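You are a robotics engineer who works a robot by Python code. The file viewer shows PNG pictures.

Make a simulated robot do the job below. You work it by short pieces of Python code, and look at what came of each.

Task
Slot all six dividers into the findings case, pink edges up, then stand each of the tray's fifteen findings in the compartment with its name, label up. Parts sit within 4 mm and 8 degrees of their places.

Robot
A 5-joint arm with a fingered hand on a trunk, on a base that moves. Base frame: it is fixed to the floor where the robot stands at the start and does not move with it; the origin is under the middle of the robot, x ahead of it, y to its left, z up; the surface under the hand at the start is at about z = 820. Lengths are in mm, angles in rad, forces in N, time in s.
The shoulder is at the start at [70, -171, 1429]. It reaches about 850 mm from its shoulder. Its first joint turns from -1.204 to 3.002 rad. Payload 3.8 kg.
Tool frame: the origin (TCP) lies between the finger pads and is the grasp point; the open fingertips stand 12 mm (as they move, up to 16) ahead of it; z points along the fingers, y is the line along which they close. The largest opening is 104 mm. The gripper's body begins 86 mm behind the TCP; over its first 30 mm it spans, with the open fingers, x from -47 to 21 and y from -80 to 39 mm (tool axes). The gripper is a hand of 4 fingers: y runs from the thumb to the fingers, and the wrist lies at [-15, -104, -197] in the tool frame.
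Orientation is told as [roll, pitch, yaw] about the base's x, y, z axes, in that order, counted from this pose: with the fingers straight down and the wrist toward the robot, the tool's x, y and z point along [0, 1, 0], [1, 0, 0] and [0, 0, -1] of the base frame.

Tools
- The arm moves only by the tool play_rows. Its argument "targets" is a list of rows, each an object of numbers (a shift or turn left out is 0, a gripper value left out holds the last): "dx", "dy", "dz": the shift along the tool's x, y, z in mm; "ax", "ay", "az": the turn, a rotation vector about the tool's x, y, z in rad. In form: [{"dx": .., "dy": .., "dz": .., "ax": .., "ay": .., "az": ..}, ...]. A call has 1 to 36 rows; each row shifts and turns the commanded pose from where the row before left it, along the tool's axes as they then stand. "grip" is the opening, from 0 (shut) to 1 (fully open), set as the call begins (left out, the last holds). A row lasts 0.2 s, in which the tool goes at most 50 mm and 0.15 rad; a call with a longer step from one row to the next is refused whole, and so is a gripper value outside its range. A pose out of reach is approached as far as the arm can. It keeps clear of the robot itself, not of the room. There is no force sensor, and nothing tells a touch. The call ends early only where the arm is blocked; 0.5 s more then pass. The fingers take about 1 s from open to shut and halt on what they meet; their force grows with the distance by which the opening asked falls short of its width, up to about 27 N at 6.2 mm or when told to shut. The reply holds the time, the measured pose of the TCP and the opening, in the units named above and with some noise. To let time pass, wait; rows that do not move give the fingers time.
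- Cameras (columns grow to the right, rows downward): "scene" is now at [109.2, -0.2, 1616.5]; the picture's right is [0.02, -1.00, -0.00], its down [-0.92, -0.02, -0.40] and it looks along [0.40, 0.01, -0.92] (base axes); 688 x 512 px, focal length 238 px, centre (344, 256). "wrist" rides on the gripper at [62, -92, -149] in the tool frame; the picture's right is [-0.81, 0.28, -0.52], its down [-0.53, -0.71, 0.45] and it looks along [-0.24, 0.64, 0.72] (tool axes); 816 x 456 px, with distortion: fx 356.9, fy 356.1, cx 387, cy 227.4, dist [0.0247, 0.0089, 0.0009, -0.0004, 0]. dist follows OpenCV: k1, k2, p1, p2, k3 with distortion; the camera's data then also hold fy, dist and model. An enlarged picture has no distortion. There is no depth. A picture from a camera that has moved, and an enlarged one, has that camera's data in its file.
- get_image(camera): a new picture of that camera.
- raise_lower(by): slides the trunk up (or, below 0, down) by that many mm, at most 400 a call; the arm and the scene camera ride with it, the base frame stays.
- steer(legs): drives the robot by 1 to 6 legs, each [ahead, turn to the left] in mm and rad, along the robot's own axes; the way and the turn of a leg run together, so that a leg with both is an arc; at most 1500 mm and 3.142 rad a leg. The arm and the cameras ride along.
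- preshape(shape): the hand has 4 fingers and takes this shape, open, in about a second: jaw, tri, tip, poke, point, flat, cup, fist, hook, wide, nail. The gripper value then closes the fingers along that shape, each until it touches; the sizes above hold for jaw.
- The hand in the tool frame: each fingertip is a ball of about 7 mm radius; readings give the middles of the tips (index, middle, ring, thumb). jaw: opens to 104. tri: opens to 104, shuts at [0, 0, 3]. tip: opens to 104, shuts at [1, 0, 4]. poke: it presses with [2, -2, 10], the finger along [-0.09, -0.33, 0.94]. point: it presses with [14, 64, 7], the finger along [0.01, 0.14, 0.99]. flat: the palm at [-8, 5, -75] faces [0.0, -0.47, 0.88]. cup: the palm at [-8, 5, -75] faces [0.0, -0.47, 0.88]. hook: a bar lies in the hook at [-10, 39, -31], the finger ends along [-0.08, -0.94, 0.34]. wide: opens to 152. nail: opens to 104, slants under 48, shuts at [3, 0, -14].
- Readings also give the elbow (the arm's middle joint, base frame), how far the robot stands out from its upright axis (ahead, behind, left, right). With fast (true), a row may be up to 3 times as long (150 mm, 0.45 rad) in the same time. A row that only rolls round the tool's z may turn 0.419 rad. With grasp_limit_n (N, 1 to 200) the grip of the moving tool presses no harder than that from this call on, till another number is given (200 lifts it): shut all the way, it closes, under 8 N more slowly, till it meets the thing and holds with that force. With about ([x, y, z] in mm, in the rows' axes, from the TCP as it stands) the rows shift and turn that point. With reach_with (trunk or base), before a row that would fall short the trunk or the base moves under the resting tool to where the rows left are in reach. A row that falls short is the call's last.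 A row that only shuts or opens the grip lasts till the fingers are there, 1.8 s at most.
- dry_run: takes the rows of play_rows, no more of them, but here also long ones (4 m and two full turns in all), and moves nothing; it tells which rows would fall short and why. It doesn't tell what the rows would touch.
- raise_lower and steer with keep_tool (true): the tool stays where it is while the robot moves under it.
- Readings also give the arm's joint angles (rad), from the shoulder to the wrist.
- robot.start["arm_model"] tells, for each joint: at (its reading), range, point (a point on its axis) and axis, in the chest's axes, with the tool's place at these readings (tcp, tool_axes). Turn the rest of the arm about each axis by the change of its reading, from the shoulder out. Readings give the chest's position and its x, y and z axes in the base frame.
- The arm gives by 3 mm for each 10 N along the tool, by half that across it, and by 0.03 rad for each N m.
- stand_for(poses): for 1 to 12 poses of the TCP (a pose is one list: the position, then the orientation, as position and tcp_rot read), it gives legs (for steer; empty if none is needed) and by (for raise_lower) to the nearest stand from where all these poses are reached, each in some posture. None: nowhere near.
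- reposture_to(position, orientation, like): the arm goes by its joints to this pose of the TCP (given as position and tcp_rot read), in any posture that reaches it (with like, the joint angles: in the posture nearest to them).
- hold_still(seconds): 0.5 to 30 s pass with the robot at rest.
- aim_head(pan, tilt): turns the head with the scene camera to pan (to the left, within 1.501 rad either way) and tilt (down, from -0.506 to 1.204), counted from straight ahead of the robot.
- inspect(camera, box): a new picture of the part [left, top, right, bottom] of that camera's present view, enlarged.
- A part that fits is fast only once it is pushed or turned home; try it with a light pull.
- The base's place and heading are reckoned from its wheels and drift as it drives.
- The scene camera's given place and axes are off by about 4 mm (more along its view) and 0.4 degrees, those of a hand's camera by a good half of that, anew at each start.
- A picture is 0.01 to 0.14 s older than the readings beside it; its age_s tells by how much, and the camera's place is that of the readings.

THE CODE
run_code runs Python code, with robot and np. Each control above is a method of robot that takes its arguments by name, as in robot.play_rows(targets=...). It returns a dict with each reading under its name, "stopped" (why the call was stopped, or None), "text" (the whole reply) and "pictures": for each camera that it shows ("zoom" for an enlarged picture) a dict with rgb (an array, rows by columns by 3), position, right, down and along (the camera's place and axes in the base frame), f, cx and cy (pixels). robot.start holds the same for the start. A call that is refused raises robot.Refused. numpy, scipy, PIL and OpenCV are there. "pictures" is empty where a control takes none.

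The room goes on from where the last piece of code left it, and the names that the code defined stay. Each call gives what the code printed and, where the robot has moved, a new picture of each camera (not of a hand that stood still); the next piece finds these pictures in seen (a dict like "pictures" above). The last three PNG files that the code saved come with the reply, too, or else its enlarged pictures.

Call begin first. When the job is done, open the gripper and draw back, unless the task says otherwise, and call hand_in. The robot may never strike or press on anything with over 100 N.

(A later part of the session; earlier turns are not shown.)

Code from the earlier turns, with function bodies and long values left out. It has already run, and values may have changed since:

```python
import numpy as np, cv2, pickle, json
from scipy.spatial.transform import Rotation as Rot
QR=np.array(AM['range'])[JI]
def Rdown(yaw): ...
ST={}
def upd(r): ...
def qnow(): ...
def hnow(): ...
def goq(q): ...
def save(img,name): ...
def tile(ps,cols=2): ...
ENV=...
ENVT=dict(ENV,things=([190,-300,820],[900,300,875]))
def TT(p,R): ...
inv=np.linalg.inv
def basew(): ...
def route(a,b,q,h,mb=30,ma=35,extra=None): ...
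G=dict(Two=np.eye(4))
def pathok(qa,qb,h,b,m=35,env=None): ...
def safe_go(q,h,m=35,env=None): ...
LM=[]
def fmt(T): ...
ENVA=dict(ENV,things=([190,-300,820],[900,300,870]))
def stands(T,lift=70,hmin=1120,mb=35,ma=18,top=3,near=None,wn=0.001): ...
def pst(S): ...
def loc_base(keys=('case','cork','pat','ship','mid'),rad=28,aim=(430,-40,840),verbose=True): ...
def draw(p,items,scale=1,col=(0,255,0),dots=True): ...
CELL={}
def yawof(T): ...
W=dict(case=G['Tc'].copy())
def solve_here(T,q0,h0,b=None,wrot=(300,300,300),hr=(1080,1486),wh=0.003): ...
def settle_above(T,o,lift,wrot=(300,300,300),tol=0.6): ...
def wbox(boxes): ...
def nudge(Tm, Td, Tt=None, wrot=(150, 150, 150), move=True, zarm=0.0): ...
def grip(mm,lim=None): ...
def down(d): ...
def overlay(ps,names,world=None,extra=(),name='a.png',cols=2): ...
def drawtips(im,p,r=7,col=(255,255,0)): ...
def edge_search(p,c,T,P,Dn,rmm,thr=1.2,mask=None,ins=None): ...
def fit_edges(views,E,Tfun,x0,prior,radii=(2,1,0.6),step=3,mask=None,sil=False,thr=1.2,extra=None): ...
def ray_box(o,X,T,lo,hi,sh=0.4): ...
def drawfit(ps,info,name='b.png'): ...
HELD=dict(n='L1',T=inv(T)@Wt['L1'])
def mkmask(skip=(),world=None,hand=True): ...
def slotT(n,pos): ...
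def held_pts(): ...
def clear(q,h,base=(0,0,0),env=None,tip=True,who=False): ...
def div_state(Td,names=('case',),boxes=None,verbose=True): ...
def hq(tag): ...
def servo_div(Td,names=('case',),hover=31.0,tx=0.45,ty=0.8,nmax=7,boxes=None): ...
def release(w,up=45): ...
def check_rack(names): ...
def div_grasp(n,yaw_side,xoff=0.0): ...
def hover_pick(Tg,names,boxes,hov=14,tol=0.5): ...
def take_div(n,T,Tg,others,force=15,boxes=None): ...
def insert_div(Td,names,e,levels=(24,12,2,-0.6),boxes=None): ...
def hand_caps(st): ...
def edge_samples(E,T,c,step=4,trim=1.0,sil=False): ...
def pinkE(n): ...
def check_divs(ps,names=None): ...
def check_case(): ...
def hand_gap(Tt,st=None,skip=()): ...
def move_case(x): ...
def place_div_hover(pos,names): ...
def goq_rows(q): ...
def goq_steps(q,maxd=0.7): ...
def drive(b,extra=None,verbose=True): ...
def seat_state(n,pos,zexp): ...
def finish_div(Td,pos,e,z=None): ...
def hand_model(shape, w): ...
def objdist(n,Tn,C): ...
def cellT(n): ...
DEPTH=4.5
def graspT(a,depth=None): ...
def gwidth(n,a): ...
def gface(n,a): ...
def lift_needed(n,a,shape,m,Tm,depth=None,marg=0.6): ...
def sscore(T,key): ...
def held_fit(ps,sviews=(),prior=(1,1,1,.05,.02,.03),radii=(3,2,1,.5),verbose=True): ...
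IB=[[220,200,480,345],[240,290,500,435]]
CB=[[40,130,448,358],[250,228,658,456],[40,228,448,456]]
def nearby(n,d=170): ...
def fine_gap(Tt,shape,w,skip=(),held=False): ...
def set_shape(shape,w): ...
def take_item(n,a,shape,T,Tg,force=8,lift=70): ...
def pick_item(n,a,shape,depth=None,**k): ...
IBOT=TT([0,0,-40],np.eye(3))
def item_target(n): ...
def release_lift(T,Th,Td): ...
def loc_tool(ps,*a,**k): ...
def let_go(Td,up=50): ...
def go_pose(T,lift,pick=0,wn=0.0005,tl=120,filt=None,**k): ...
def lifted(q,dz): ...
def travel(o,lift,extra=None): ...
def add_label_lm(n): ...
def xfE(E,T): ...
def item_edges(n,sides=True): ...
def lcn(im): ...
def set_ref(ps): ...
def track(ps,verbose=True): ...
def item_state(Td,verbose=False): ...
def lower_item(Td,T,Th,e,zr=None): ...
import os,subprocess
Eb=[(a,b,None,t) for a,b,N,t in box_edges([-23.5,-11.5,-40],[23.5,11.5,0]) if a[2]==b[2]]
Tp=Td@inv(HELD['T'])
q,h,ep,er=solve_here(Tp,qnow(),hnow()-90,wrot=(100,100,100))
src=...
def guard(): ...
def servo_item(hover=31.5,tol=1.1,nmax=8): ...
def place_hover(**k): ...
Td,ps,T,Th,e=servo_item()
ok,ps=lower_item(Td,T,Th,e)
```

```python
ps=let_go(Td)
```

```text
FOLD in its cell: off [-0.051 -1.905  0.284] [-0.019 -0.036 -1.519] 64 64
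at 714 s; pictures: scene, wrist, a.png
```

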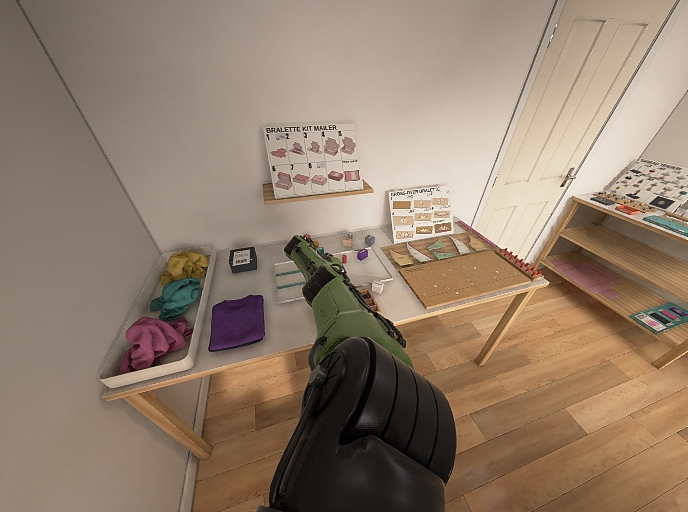

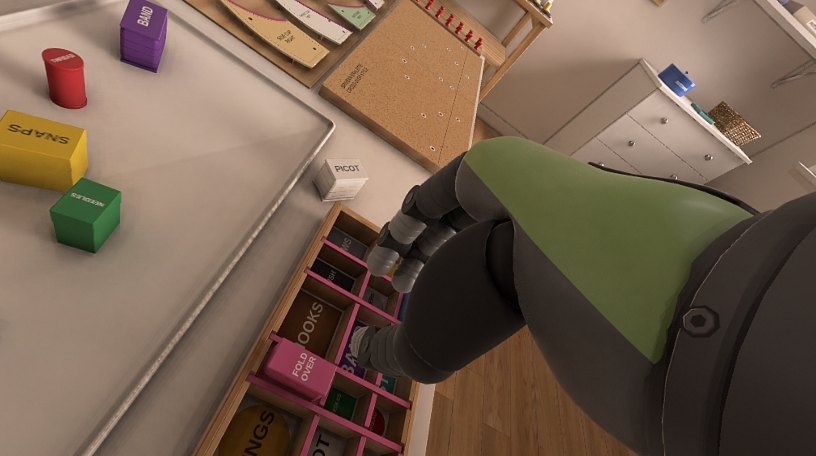

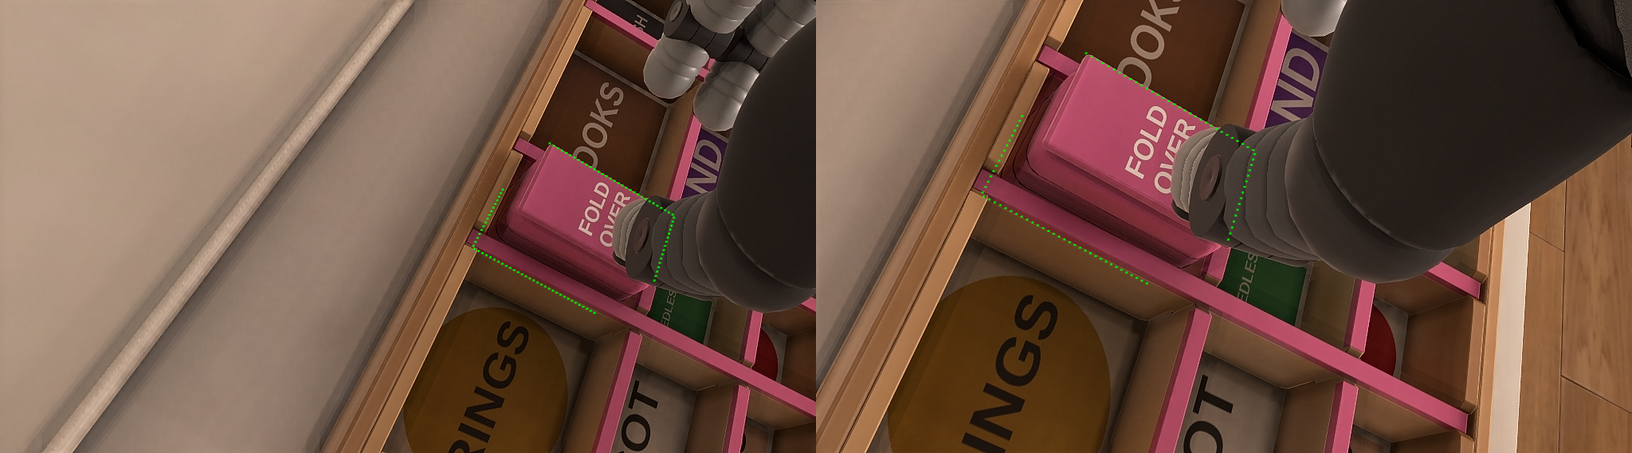

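```python
for n in CELL: print(n,W[n][:3,3],round(np.degrees(yawof(W[n])),1))
ps,T,Tg=pick_item('THREAD',0,'tri')
```

```text
RINGS [766.059  38.8   862.22 ] 108.0
FOLD [313.073  40.17  868.556] -0.3
HOOKS [722.749 121.033 862.32 ] -48.8
PLUSH [624.281  -9.294 867.936] -141.6
BOWS [ 738.213 -288.874  862.01 ] -145.6
PICOT [ 358.859 -181.887  862.194] -42.0
NEEDLES [508.082  71.557 868.193] 103.6
BAND [ 608.693 -196.882  868.018] 27.8
SLIDERS [ 817.354 -189.487  861.835] 130.0
SNAPS [548.756 -18.734 868.315] 115.9
LABELS [ 750.623 -152.503  862.292] 148.6
THREAD [594.882 -89.884 868.12 ] -1.0
STRAP [701.958  27.93  862.349] 4.0
CHALK [232.881 -61.642 868.362] 1.1
CLASPS [856.216  68.055 862.381] -46.3
THREAD grasp [594.88 -89.88 867.12   0.     0.    -1.  ] gaps [(4.4, 'THREAD'), (38.3, 'PLUSH'), (46.4, 'SNAPS')]
  b [-115.  247.] 49 q [-1.05  1.43  0.98  0.1   2.18] h 1315 score 2.73 arm 139 base 190 self 145 room 4.2 dh 11 dq 0.05
legs [[0.0, -0.802], [363.124, 0.0], [0.0, 0.649]]
base [-97.25  254.892   0.859] wanted [-114.561  247.307    0.854]
loc {'RINGS': 1, 'PLUSH': 1, 'cork': 22, 'ship': 3, 'CLASPS': 1, 'STRAP': 1, 'pat': 5, 'HOOKS': 1} rms 0.06 dn [ 0.    -0.021 -0.066  0.078  0.081 -0.072] base [-105.739  248.219    0.86 ]
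ik q [-1.031  1.398  0.993  0.088  2.141] h 1325.4 ep [ 0. -0. -0.] er [ 0. -0.  0.] clear (143.65817354004122, 'shelf', 11)
tool [596.23 -90.84 900.67  -0.34   0.28  -1.01] dn [-0.816 -1.492  2.209 -3.741  0.108 -5.967] 148 179 1.06
nudge ep [ -1.35    0.961 -33.546] ew [-0.284  0.335 -0.014] dq [ 0.015 -0.013  0.002 -0.003 -0.015] arm dz -2.4 left [-0.007  0.002 -0.003]
tool [594.24 -90.16 882.06  -0.02  -0.1   -1.23] dn [-1.171 -0.311  2.01  -3.47   6.121 -4.875] 152 172 0.95
at 734 s; pictures: scene, wrist, 1569_zoom.png, 1570_zoom.png, 1571_zoom.png
```

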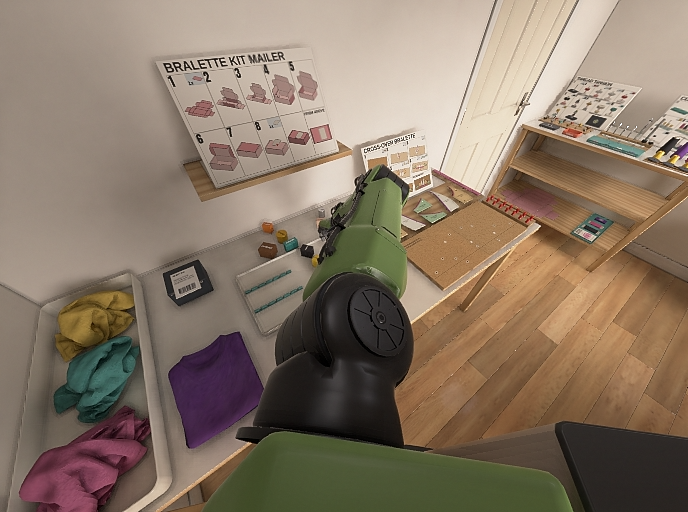

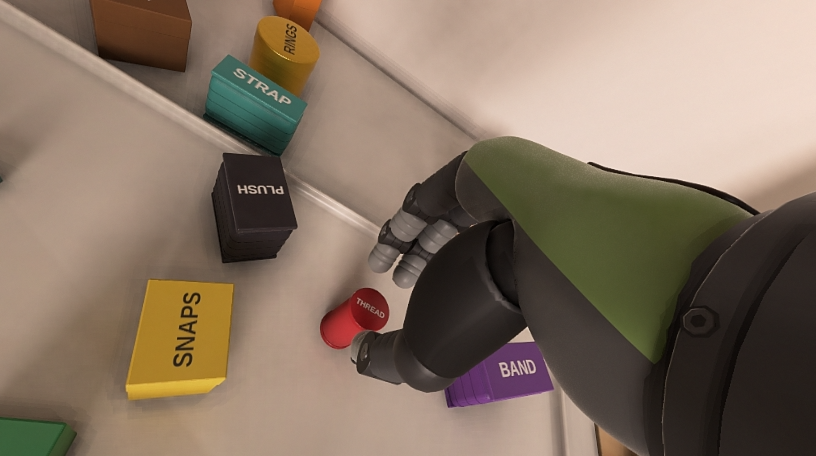

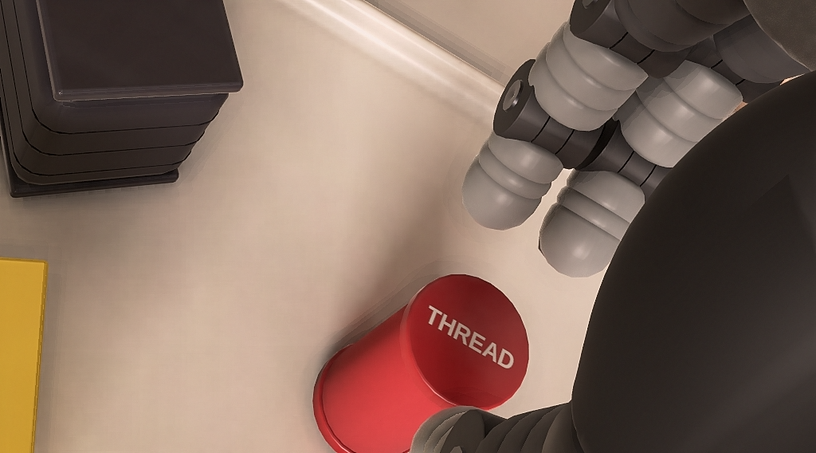

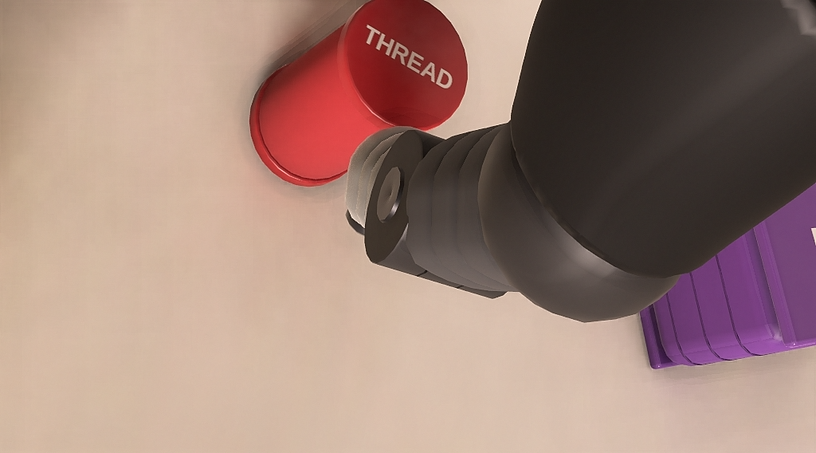

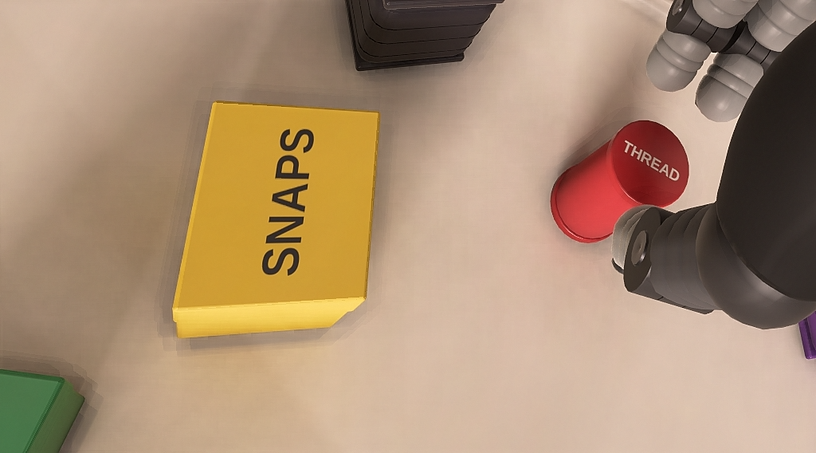

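```python
print(ST['fingertips']);overlay(ps,nearby('THREAD'),name='b.png')
ps,Th=take_item('THREAD',0,'tri',T,Tg);set_ref(ps)
overlay(ps,[],extra=[(item_edges('THREAD'),Th)])
```

```text
[[8.8, 22.8, 4.2], [-8.8, 23.5, 3.8], [-24.9, -6.9, -56.2], [-0.5, -24.0, 2.9]]
tool [594.14 -89.29 867.47  -0.1   -0.2   -1.26] dn [-1.569 -0.882  0.753 -4.263  5.16  -3.747] 155 182 0.76
at depth [ 0.581 -0.753 -0.351]
opening 16.8 width 23.0 [[7.6, 14.3, 3.5], [-8.1, 14.1, 4.6], [-25.6, -7.4, -60.1], [0.1, -19.5, 2.9]]
held [-0.219 -0.53  -0.082] up in tool [-0.011 -0.001 -1.   ] moved [-1.285  0.365 -0.568] [ 0.536 -0.229 -0.   ] 28 37 0.78
held [-0.381 -0.315 -0.523] up in tool [-0.048  0.075 -0.996] moved [ 0.215 -0.158  0.442] [2.138 4.298 0.   ] 32 34 0.32
opening 17.1
ref points [146, 138]
at 738 s; pictures: scene, wrist, b.png, a.png
```

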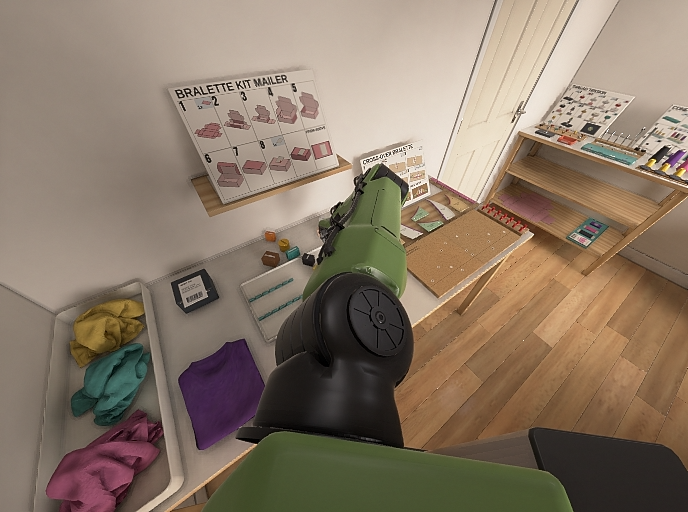

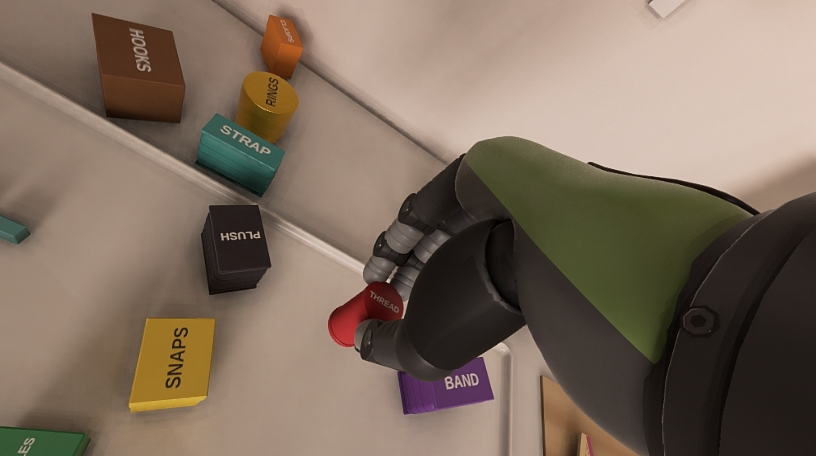

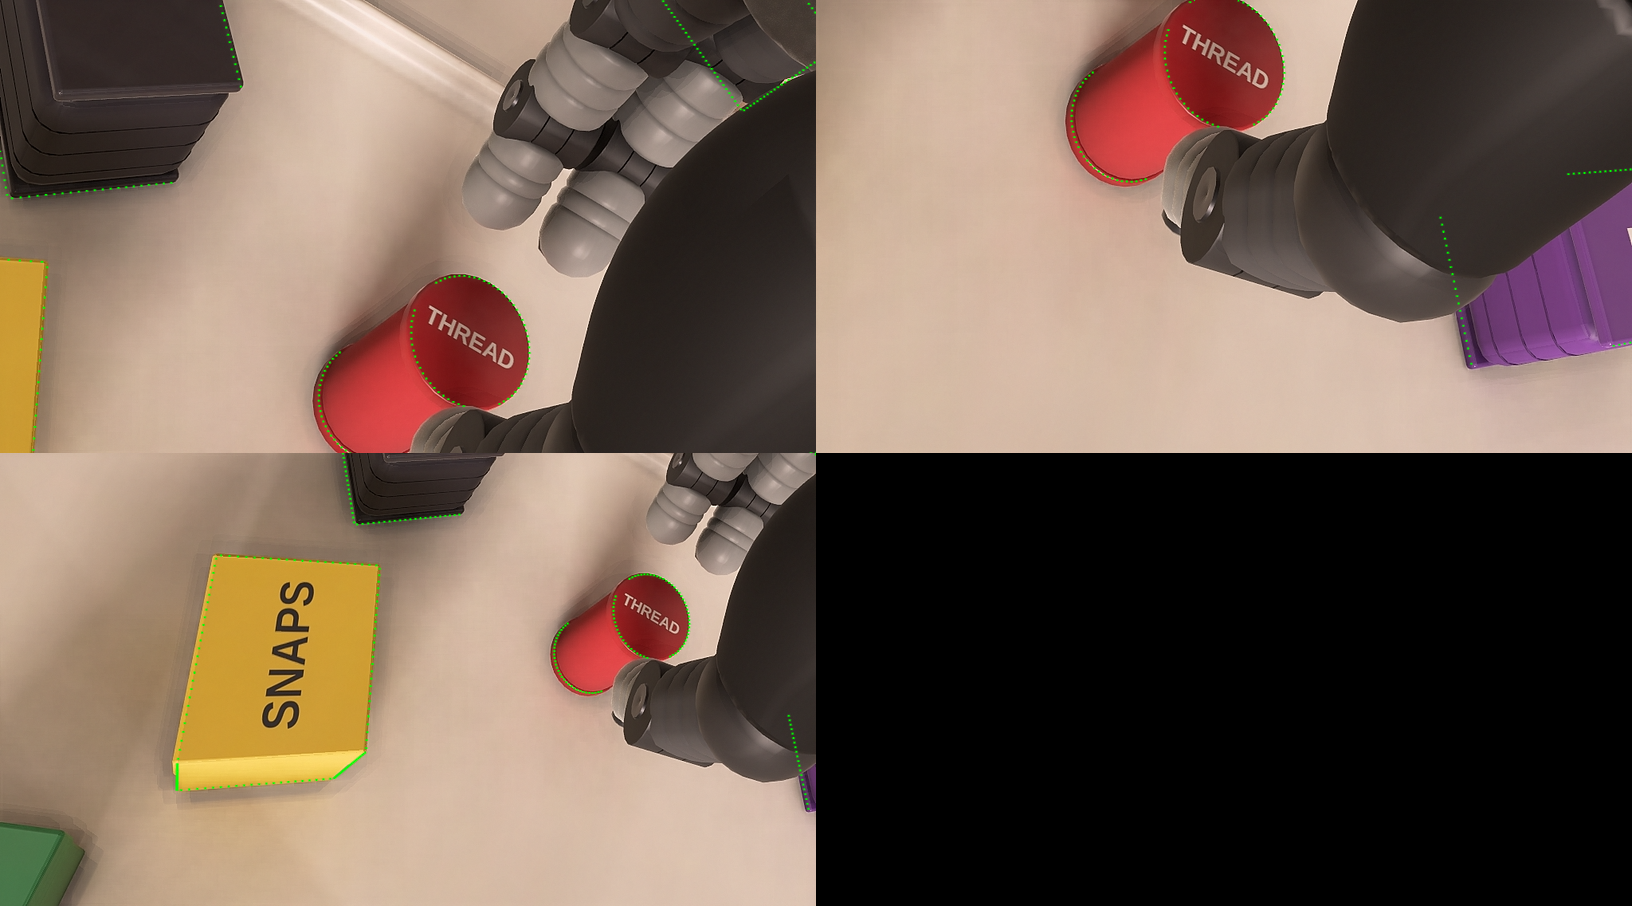

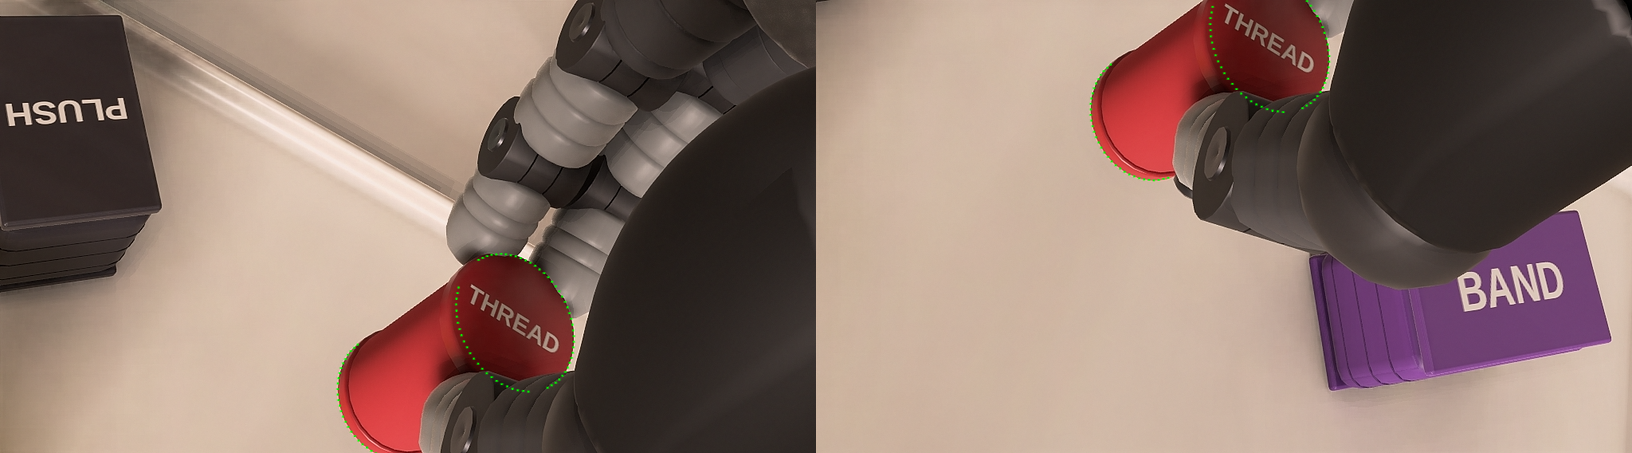

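```python
Td,ps,T,Th,e=place_hover()
overlay([ps[2],ps[3]],[],extra=[(item_edges('THREAD'),Th),(item_edges('THREAD'),Td)])
```

```text
b [-392.  291.] 37 q [-1.05  1.64  1.61 -0.4   2.17] h 1324 score 2.76 arm 150 base 179 self 161 room 5.4 dh 7 dq 0.06
legs [[0.0, -1.006], [-289.829, 0.0], [0.0, 0.798]]
base [-403.589  287.246    0.666] wanted [-391.902  291.361    0.652]
loc {'RINGS': 1, 'PLUSH': 1, 'cork': 3, 'SNAPS': 1, 'BAND': 2, 'ship': 3, 'STRAP': 1, 'HOOKS': 1} rms 0.17 dn [-0.    -0.003 -0.005  0.007  0.089 -0.115] base [-396.648  293.431    0.659]
track [-0.016 -0.607  0.235] [-1.435 -1.732 -0.364] {'n': 199, 'tot': 249}
ik q [-0.995  1.577  1.623 -0.458  2.084] h 1322.3 ep [ 0. -0.  0.] er [ 0.001 -0.     0.   ] clear (216.48450878270557, 'cloth', 12)
track [ 0.361 -0.241 -0.763] [-0.982 -2.144 -1.185] {'n': 194, 'tot': 259}
ERR bottom [ 1.526  1.2   53.322] max xy [1.526 1.2  ] rot [ 0.449 -0.257 -0.916] cam 2260
nudge ep [ -1.371  -1.232 -53.326] ew [-0.449  0.257  0.916] dq [-0.002 -0.    -0.003  0.008 -0.017] arm dz -1.1 left [ 0.022 -0.028  0.021]
track [ 0.191 -0.177 -0.269] [-0.494 -2.533 -0.347] {'n': 190, 'tot': 258}
ERR bottom [ 0.194 -0.165 31.276] max xy [0.194 0.404] rot [ 0.522 -0.437  0.894] cam 1844
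at 754 s; pictures: scene, wrist, a.png
```

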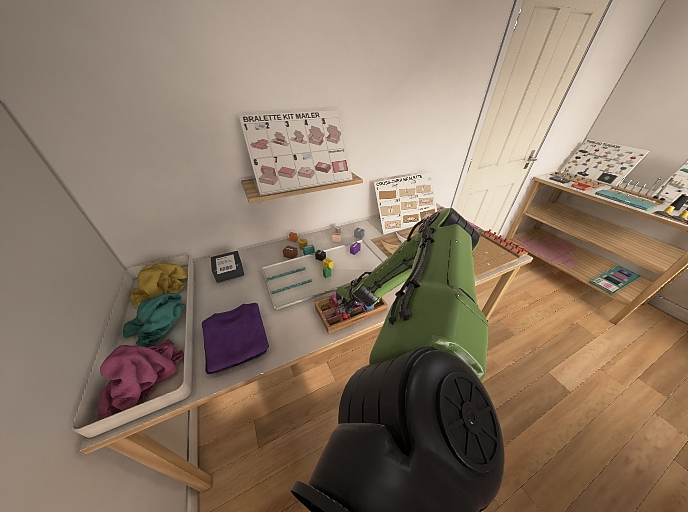

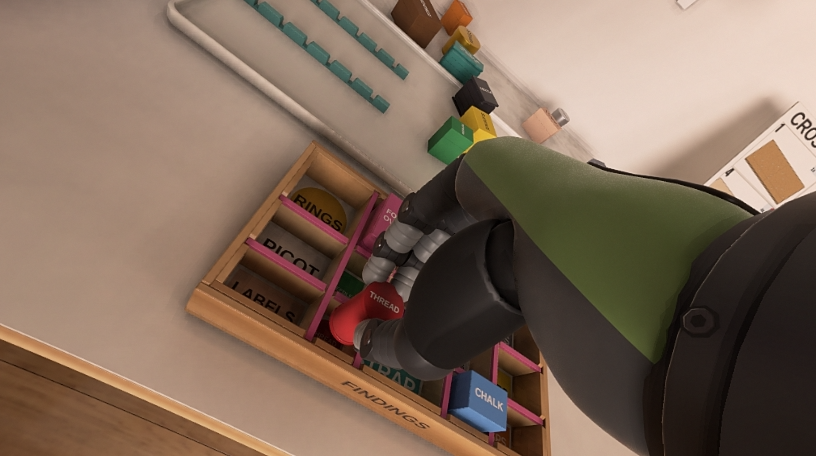

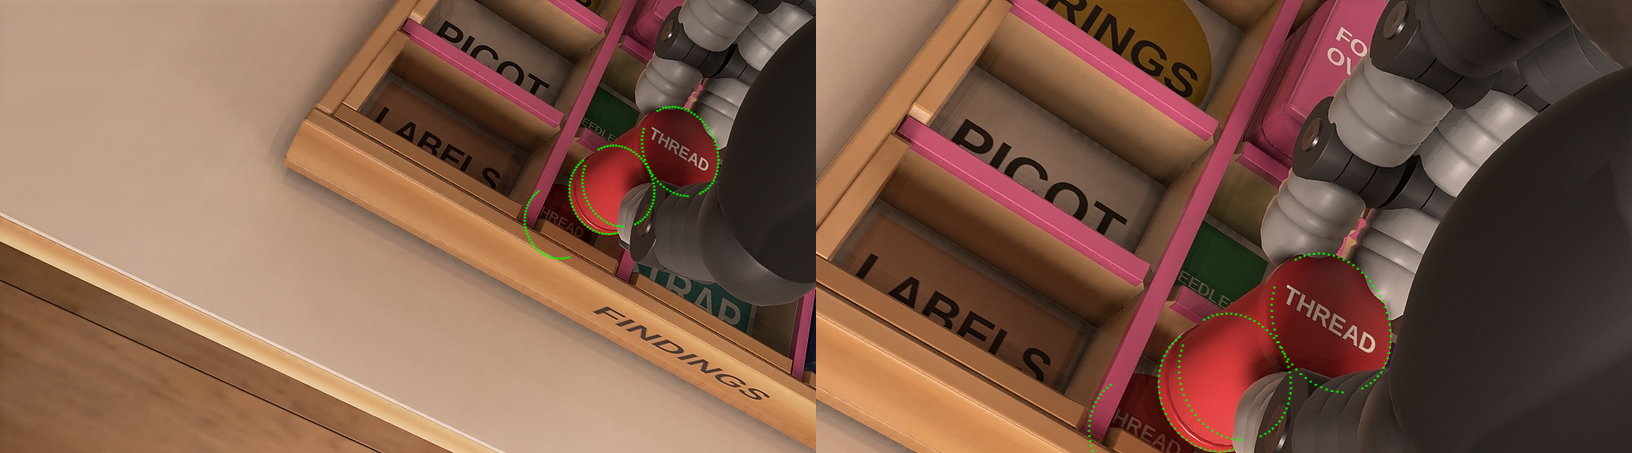

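```python
H1=HELD['T'].copy();Th2=held_fit(ps[3:]);H2=HELD['T'].copy()
print((inv(Td)@Th@IBOT)[:3,3],(inv(Td)@Th2@IBOT)[:3,3]);HELD['T']=H1
z=wbox([[310,265,430,355]])
for p in z:p['dn']=G['lastdn']
save(tile([draw(z[0],[(item_edges('THREAD'),Th)]),draw(z[0],[(item_edges('THREAD'),Th2)])]),'a.png')
```

```text
held [ 0.356 -0.373  0.173] up in tool [-0.015  0.023 -1.   ] moved [-0.218  0.883 -0.447] [-1.413 -0.415  0.   ] 31 31 0.71
[ 0.194 -0.165 -8.724] [ 0.271 -0.264 -9.158]
at 754 s; pictures: a.png
```

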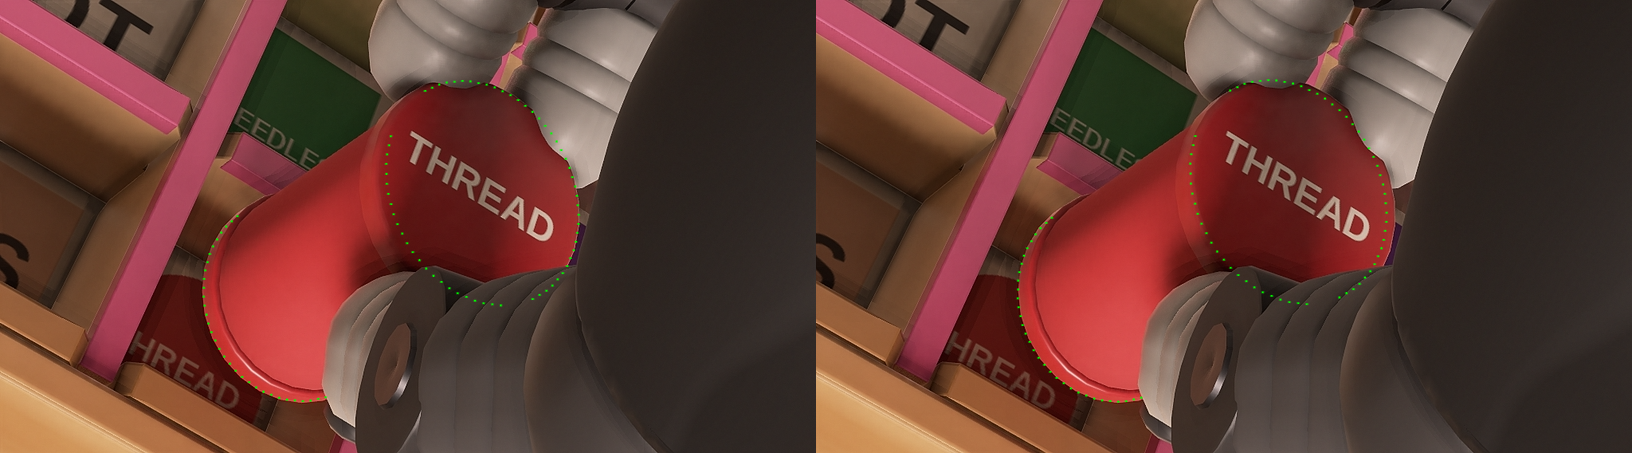

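```python
ok,ps=lower_item(Td,T,Th,e);print(ok)
if ok: ps=let_go(Td)
else: save(tile([ps[2],ps[3]]),'a.png')
```

```text
release height 1.0
track [ 0.104 -0.116 -0.143] [-0.209 -2.521 -0.182] {'n': 170, 'tot': 251}
ERR bottom [ 0.423 -0.784 19.817] max xy [0.423 1.141] rot [ 0.784 -0.461  1.03 ] cam 1590
track [ 0.015 -0.051 -0.024] [-0.156 -1.326 -0.209] {'n': 142, 'tot': 216}
ERR bottom [-0.881 -0.235  6.926] max xy [0.881 0.622] rot [0.859 0.759 1.047] cam 1361
True
THREAD in its cell: off [-0.366 -0.578  1.018] [-0.172 -0.487  0.   ] 51 55
at 761 s; pictures: scene, wrist, a.png
```

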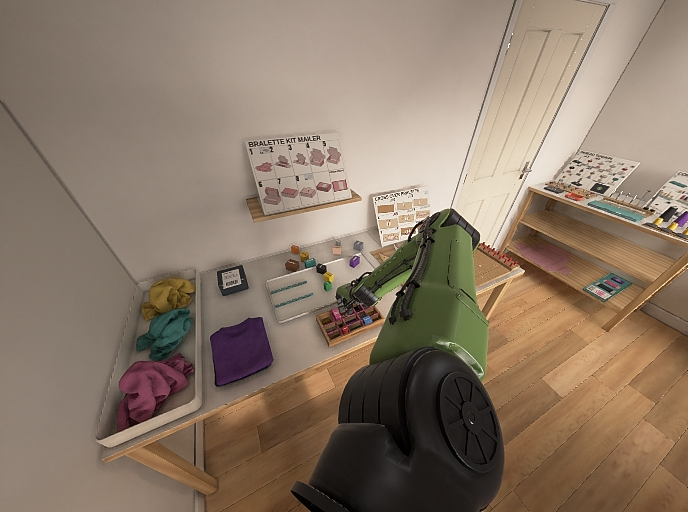

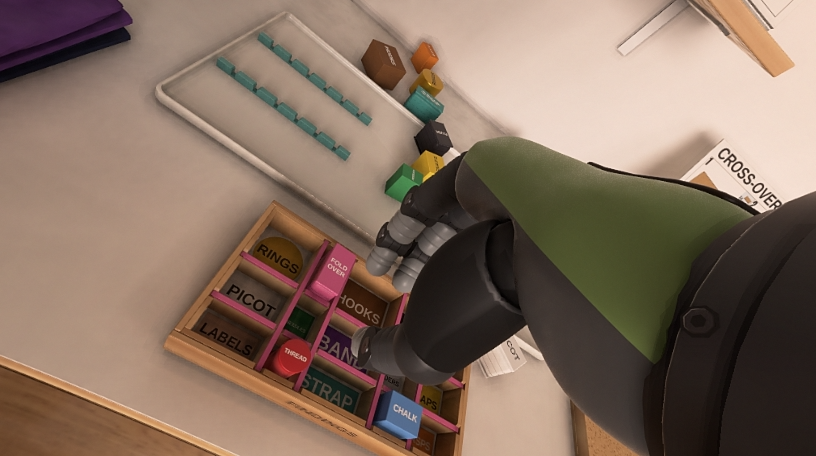

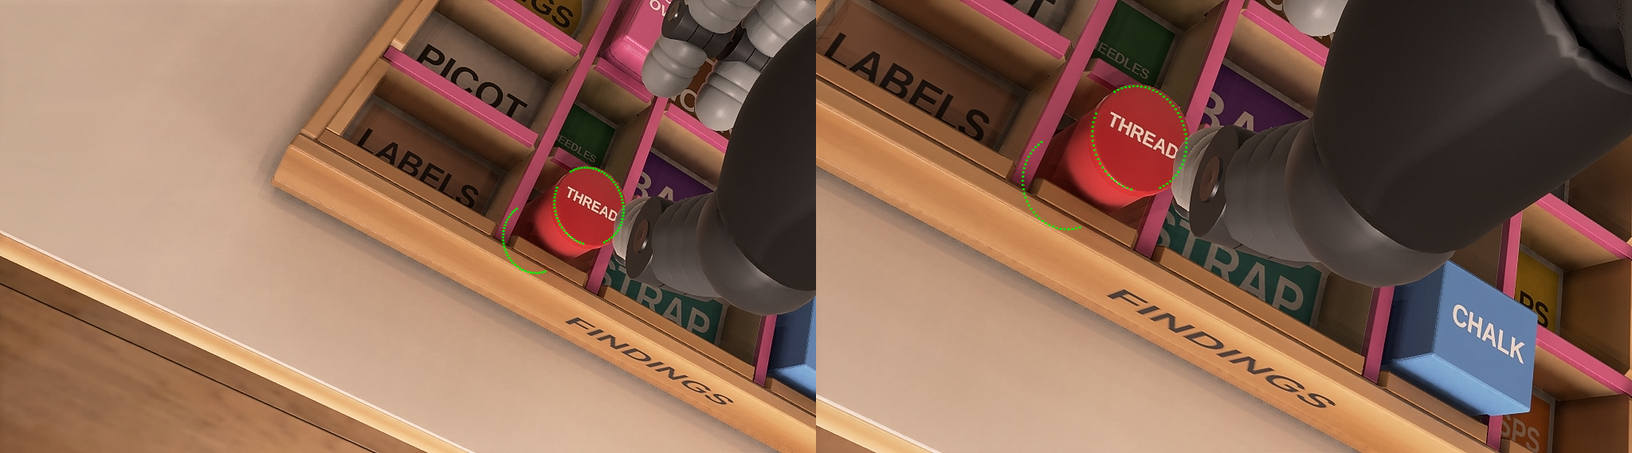

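```python
src='''
def take_item(n,a,shape,T,Tg,force=8,lift=70):
    down(T[2,3]-Tg[2,3]);ps=wbox(IB+[CB[2]]);T=loc_tool(ps,nearby(n));print('at depth',(inv(Tg)@T)[:3,3])
    H=inv(T)@W.pop(n);HELD.update(n=n,T=H,z0=H[2,3],a=a,shape=shape);set_ref(ps[:2]);G['ps0']=ps
    for l in LM:
        if l['grp']==n:l['off']=True
    grip(0,force);upd(robot.hold_still(seconds=0.5));print('opening',ST['opening'],'width',round(gwidth(n,a),1),ST['fingertips'])
    def tr():
        ps=wbox(IB)
        for k in range(3): HELD['Tref']=HELD['T'].copy();Th=track(ps,verbose=False)
        d=inv(H)@HELD['T'];print('tracked',d[:3,3],np.degrees(Rot.from_matrix(d[:3,:3]).as_rotvec()),G['hinfo']);return ps,Th
    tr();down(-min(lift,12));ps,Th=tr()
    if lift>12: down(-(lift-12));ps,Th=tr()
    H1=HELD['T'].copy();Te=held_fit(ps);G['He']=HELD['T'].copy();HELD['T']=H1;print('edge fit bottom minus tracked',(inv(Th@IBOT)@Te@IBOT)[:3,3])
    set_ref(ps);print('opening',ST['opening'])
    save(tile([draw(ps[0],[(item_edges(n),Th)]),draw(ps[0],[(item_edges(n),Te)]),draw(ps[1],[(item_edges(n),Th)]),draw(ps[1],[(item_edges(n),Te)])]),'a.png')
    return ps,Th
'''
open('/workdir/lib18.py','a').write(src);exec(src)
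x,info=check_case();print(x,info['n'])
if info['n']>300: move_case(x)
ps,T,Tg=pick_item('PLUSH',np.pi/2,'tri');overlay(ps,nearby('PLUSH'),name='b.png')
```

```text
loc {'RINGS': 1, 'PLUSH': 1, 'cork': 3, 'SNAPS': 1, 'BAND': 2, 'ship': 3, 'STRAP': 1, 'HOOKS': 1} rms 0.16 dn [ 0.001 -0.097 -0.231  0.543  0.072 -0.085] base [-396.368  293.189    0.659]
case shift [-0.117  0.07  -0.001] 413 422
[-0.117  0.07  -0.001] 413
PLUSH grasp [624.28  -9.29 866.94   0.     0.   -51.61] gaps [(3.9, 'PLUSH'), (37.2, 'SNAPS'), (42.6, 'STRAP')]
  b [-188.  295.] 38 q [ 0.86  0.86  0.31 -0.96  0.96] h 1262 score 2.36 arm 95 base 177 self 184 room 3.0 dh 33 dq 0.09
Traceback (most recent call last):
  File "code109", line 22, in <module>
    ps,T,Tg=pick_item('PLUSH',np.pi/2,'tri');overlay(ps,nearby('PLUSH'),name='b.png')
            ~~~~~~~~~^^^^^^^^^^^^^^^^^^^^^^^
  File "code82", line 5, in go_pose
    pst(S[pick:pick+1]);o=S[pick];travel(o,tl,held_pts());loc_base();G['o']=o
                                  ~~~~~~^^^^^^^^^^^^^^^^^
  File "code83", line 33, in travel
    raise RuntimeError('no travel plan')
RuntimeError: no travel plan
at 761 s; pictures: 1640_zoom.png, 1641_zoom.png, 1642_zoom.png
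```

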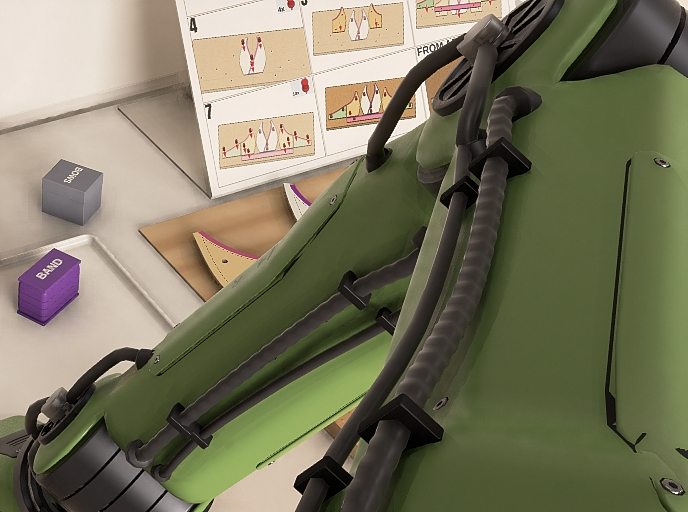

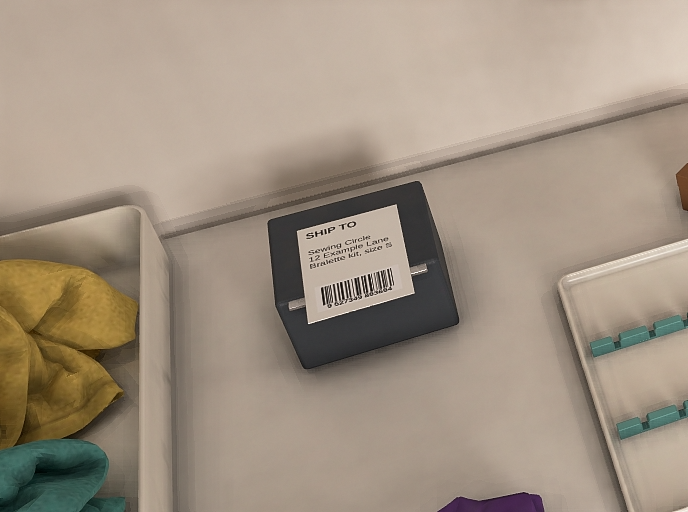

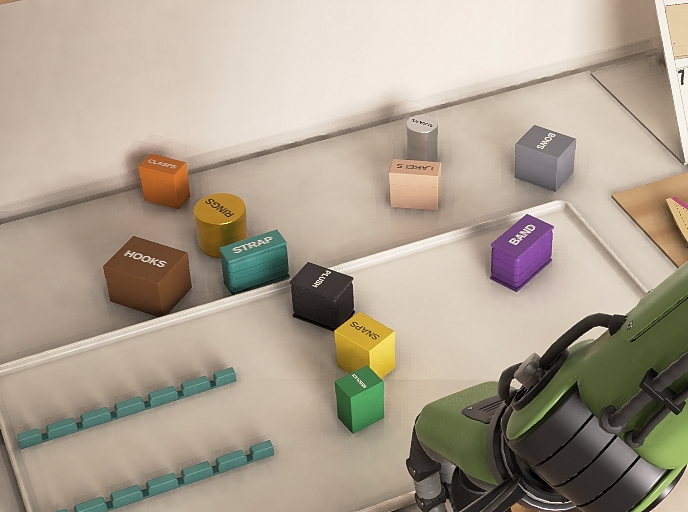

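```python
print(subprocess.run('ls /workdir/runs; ls /workdir/runs/* | head -20',shell=True,capture_output=True,text=True).stdout)
import dis,linecache
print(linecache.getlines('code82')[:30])
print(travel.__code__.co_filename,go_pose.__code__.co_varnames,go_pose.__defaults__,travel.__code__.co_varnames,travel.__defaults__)
```

```text
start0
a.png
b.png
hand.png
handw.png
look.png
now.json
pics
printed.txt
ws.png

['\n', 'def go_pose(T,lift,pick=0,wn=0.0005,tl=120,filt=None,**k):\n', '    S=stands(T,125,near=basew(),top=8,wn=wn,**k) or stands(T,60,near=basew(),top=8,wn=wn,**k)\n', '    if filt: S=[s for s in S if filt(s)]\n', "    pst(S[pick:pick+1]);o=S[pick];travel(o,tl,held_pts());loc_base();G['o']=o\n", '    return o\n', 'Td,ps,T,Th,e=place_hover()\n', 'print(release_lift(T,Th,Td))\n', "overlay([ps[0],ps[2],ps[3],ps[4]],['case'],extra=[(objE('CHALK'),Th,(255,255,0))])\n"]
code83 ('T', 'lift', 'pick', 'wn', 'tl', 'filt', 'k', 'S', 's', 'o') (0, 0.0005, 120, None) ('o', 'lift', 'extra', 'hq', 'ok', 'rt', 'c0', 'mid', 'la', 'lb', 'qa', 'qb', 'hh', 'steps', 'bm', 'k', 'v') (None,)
at 761 s; pictures: none, as the robot has not moved
```

```python
def srcof(f):
    L=linecache.getlines(f.__code__.co_filename);i=f.__code__.co_firstlineno-1
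    if not L: return '%s: <no source %s>'%(f.__name__,f.__code__.co_filename)
    o=[L[i]]
    for l in L[i+1:]:
        if l.strip() and not l.startswith((' ','\t')): break
        o.append(l)
    return ''.join(o)
for f in (travel,goq,goq_steps,pathok,safe_go,lifted,held_pts,hover_pick,graspT,route,drive,clear,stands,loc_base,gwidth,check_case): print(srcof(f))
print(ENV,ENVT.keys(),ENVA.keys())
```

```text
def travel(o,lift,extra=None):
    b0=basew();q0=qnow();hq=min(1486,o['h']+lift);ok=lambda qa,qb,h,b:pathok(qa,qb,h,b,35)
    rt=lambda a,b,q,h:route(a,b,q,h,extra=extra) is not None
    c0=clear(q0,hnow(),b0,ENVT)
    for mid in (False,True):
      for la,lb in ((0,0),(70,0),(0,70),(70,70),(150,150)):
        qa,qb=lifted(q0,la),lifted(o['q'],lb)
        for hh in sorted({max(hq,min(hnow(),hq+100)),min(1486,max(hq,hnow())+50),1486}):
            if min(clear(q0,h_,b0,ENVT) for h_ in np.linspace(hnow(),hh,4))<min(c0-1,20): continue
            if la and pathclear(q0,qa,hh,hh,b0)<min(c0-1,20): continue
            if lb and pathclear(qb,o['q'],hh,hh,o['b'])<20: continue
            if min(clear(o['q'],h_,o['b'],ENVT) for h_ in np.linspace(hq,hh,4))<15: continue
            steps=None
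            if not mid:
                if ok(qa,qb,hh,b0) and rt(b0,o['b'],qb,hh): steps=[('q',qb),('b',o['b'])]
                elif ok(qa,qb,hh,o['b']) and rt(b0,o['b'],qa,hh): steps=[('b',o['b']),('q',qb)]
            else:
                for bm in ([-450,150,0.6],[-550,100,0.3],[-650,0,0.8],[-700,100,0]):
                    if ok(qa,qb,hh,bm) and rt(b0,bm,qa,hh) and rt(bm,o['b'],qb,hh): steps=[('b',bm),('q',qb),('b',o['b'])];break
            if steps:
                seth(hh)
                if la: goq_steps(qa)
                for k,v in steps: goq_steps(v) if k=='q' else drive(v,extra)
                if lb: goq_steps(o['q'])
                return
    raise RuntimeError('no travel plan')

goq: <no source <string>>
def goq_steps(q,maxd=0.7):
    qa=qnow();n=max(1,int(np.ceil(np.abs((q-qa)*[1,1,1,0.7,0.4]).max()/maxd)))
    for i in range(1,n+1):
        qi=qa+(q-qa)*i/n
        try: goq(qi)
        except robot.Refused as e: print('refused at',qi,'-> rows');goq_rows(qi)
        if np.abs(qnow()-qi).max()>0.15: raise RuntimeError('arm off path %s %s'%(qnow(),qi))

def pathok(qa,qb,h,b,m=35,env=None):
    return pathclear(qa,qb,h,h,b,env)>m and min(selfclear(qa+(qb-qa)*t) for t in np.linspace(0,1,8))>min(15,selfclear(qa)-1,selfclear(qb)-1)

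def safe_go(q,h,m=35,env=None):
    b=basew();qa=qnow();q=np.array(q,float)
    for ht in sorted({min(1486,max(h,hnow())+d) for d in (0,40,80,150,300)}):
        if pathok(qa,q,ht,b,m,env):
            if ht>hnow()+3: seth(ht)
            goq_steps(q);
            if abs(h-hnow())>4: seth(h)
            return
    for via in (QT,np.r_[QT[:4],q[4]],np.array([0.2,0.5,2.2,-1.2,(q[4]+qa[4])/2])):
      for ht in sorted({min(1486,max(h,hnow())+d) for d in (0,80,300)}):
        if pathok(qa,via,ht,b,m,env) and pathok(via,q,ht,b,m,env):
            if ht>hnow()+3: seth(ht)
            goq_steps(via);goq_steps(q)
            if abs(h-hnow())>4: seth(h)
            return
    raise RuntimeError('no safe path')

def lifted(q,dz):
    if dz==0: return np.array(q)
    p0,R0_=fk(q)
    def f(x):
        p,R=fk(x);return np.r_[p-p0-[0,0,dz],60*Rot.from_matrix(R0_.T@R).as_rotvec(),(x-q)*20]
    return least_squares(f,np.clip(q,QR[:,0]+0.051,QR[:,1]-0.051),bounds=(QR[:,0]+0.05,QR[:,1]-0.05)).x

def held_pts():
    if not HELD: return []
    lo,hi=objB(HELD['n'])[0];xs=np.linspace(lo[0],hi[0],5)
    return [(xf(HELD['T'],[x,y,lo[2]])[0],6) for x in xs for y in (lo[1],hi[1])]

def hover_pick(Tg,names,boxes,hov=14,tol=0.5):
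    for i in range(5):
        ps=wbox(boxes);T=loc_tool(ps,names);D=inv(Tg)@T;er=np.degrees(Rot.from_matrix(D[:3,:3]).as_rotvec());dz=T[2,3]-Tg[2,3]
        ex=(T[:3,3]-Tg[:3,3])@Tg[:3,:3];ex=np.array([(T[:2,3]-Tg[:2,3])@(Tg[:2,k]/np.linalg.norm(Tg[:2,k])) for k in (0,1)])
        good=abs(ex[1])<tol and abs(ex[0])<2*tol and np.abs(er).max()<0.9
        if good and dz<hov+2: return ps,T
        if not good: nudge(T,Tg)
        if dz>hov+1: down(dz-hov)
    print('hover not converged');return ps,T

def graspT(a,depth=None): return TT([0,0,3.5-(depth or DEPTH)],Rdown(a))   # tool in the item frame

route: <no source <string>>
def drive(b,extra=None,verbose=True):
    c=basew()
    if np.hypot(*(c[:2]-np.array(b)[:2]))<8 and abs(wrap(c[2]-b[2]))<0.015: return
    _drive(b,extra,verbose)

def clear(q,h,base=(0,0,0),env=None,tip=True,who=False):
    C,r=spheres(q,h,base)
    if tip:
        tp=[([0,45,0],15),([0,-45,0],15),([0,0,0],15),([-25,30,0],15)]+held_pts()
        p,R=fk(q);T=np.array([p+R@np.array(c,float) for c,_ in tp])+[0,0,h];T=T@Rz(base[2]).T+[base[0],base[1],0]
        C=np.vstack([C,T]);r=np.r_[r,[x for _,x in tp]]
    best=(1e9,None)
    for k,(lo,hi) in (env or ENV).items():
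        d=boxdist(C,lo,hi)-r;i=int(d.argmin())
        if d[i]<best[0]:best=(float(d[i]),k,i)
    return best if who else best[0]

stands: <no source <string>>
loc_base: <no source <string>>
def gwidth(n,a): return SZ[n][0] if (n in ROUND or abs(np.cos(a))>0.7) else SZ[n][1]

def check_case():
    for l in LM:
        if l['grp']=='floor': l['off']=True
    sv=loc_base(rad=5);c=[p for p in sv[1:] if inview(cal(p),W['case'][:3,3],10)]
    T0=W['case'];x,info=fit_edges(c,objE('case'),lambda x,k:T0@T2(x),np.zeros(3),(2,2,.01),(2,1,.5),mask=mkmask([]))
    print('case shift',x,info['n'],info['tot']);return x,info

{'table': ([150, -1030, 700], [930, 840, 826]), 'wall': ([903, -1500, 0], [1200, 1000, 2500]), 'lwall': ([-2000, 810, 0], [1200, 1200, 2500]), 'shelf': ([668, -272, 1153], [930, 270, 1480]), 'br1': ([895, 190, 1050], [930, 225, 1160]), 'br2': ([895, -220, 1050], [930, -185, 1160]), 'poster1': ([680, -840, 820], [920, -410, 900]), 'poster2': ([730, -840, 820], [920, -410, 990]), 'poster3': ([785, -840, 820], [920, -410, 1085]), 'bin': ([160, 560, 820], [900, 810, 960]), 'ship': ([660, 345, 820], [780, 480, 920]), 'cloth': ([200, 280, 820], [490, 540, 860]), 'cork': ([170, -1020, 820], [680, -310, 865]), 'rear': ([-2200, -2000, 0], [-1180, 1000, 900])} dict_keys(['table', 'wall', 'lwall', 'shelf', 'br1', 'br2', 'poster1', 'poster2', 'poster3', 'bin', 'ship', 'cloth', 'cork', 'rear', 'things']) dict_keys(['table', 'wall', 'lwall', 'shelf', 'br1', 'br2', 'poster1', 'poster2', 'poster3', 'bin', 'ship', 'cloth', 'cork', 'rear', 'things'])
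at 761 s; pictures: none, as the robot has not moved
```

```python
def Tgrasp(n,a,depth=None):
    Tg=W[n]@graspT(a,depth);return TT(Tg[:3,3],Rdown(yawof(W[n])+a))
def lifts(o,L=(0,20,40,70,100,130)):
    E={k:v for k,v in ENV.items() if k!='table'}
    return [(l,round(clear(o['q'],o['h']+l,o['b'],E,who=True)[0]),clear(o['q'],o['h']+l,o['b'],E,who=True)[1]) for l in L]
for a in (np.pi/2,-np.pi/2):
    Tg=Tgrasp('PLUSH',a);S=stands(Tg,125,near=basew(),top=5,wn=0.0005,up=70);pst(S)
    for o in S: print(lifts(o))
print(QR,DEPTH)
```

```text
b [-188.  295.] 38 q [ 0.86  0.86  0.31 -0.96  0.96] h 1262 score 2.31 arm 67 base 177 self 184 room 3.0 dh 33 dq 0.09
  b [-216.  195.] 48 q [ 0.83  0.91  0.32 -1.04  1.08] h 1253 score 2.27 arm 67 base 295 self 182 room 3.0 dh 36 dq 0.09
  b [-229.   72.] 59 q [ 0.8   0.95  0.31 -1.12  1.23] h 1252 score 2.20 arm 67 base 287 self 180 room 3.1 dh 36 dq 0.09
  b [-141.  370.] 26 q [ 0.81  0.74  0.48 -0.99  0.88] h 1276 score 2.14 arm 67 base 90 self 182 room 2.6 dh 33 dq 0.09
  b [ 55. 242.] 20 q [ 0.08  0.61  1.83 -1.71  1.27] h 1279 score 2.13 arm 67 base 92 self 112 room 2.9 dh 28 dq 0.09
[(0, 95, 'shelf'), (20, 84, 'shelf'), (40, 75, 'shelf'), (70, 61, 'shelf'), (100, 40, 'shelf'), (130, 29, 'shelf')]
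[(0, 95, 'shelf'), (20, 84, 'shelf'), (40, 75, 'shelf'), (70, 61, 'shelf'), (100, 40, 'shelf'), (130, 29, 'shelf')]
[(0, 95, 'shelf'), (20, 84, 'shelf'), (40, 75, 'shelf'), (70, 61, 'shelf'), (100, 40, 'shelf'), (130, 29, 'shelf')]
[(0, 95, 'shelf'), (20, 84, 'shelf'), (40, 75, 'shelf'), (70, 61, 'shelf'), (100, 40, 'shelf'), (130, 29, 'shelf')]
[(0, 95, 'shelf'), (20, 84, 'shelf'), (40, 75, 'shelf'), (70, 61, 'shelf'), (100, 40, 'shelf'), (130, 29, 'shelf')]
[[-1.152  2.967]
 [-0.401  2.566]
 [ 0.035  2.513]
 [-2.007  2.007]
 [-3.002  3.002]] 4.5
at 761 s; pictures: none, as the robot has not moved
```

```python
ps,T,Tg=pick_item('PLUSH',np.pi/2,'tri',tl=75,up=70);overlay(ps,nearby('PLUSH'),name='b.png')
```

```text
PLUSH grasp [624.28  -9.29 866.94   0.     0.   -51.61] gaps [(3.9, 'PLUSH'), (37.2, 'SNAPS'), (42.6, 'STRAP')]
  b [-188.  295.] 38 q [ 0.86  0.86  0.31 -0.96  0.96] h 1262 score 2.31 arm 67 base 177 self 184 room 3.0 dh 33 dq 0.09
Traceback (most recent call last):
  File "code113", line 1, in <module>
    ps,T,Tg=pick_item('PLUSH',np.pi/2,'tri',tl=75,up=70);overlay(ps,nearby('PLUSH'),name='b.png')
            ~~~~~~~~~^^^^^^^^^^^^^^^^^^^^^^^^^^^^^^^^^^^
  File "code82", line 5, in go_pose
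    pst(S[pick:pick+1]);o=S[pick];travel(o,tl,held_pts());loc_base();G['o']=o
                                  ~~~~~~^^^^^^^^^^^^^^^^^
  File "code83", line 33, in travel
    raise RuntimeError('no travel plan')
RuntimeError: no travel plan
at 761 s; pictures: none, as the robot has not moved
```

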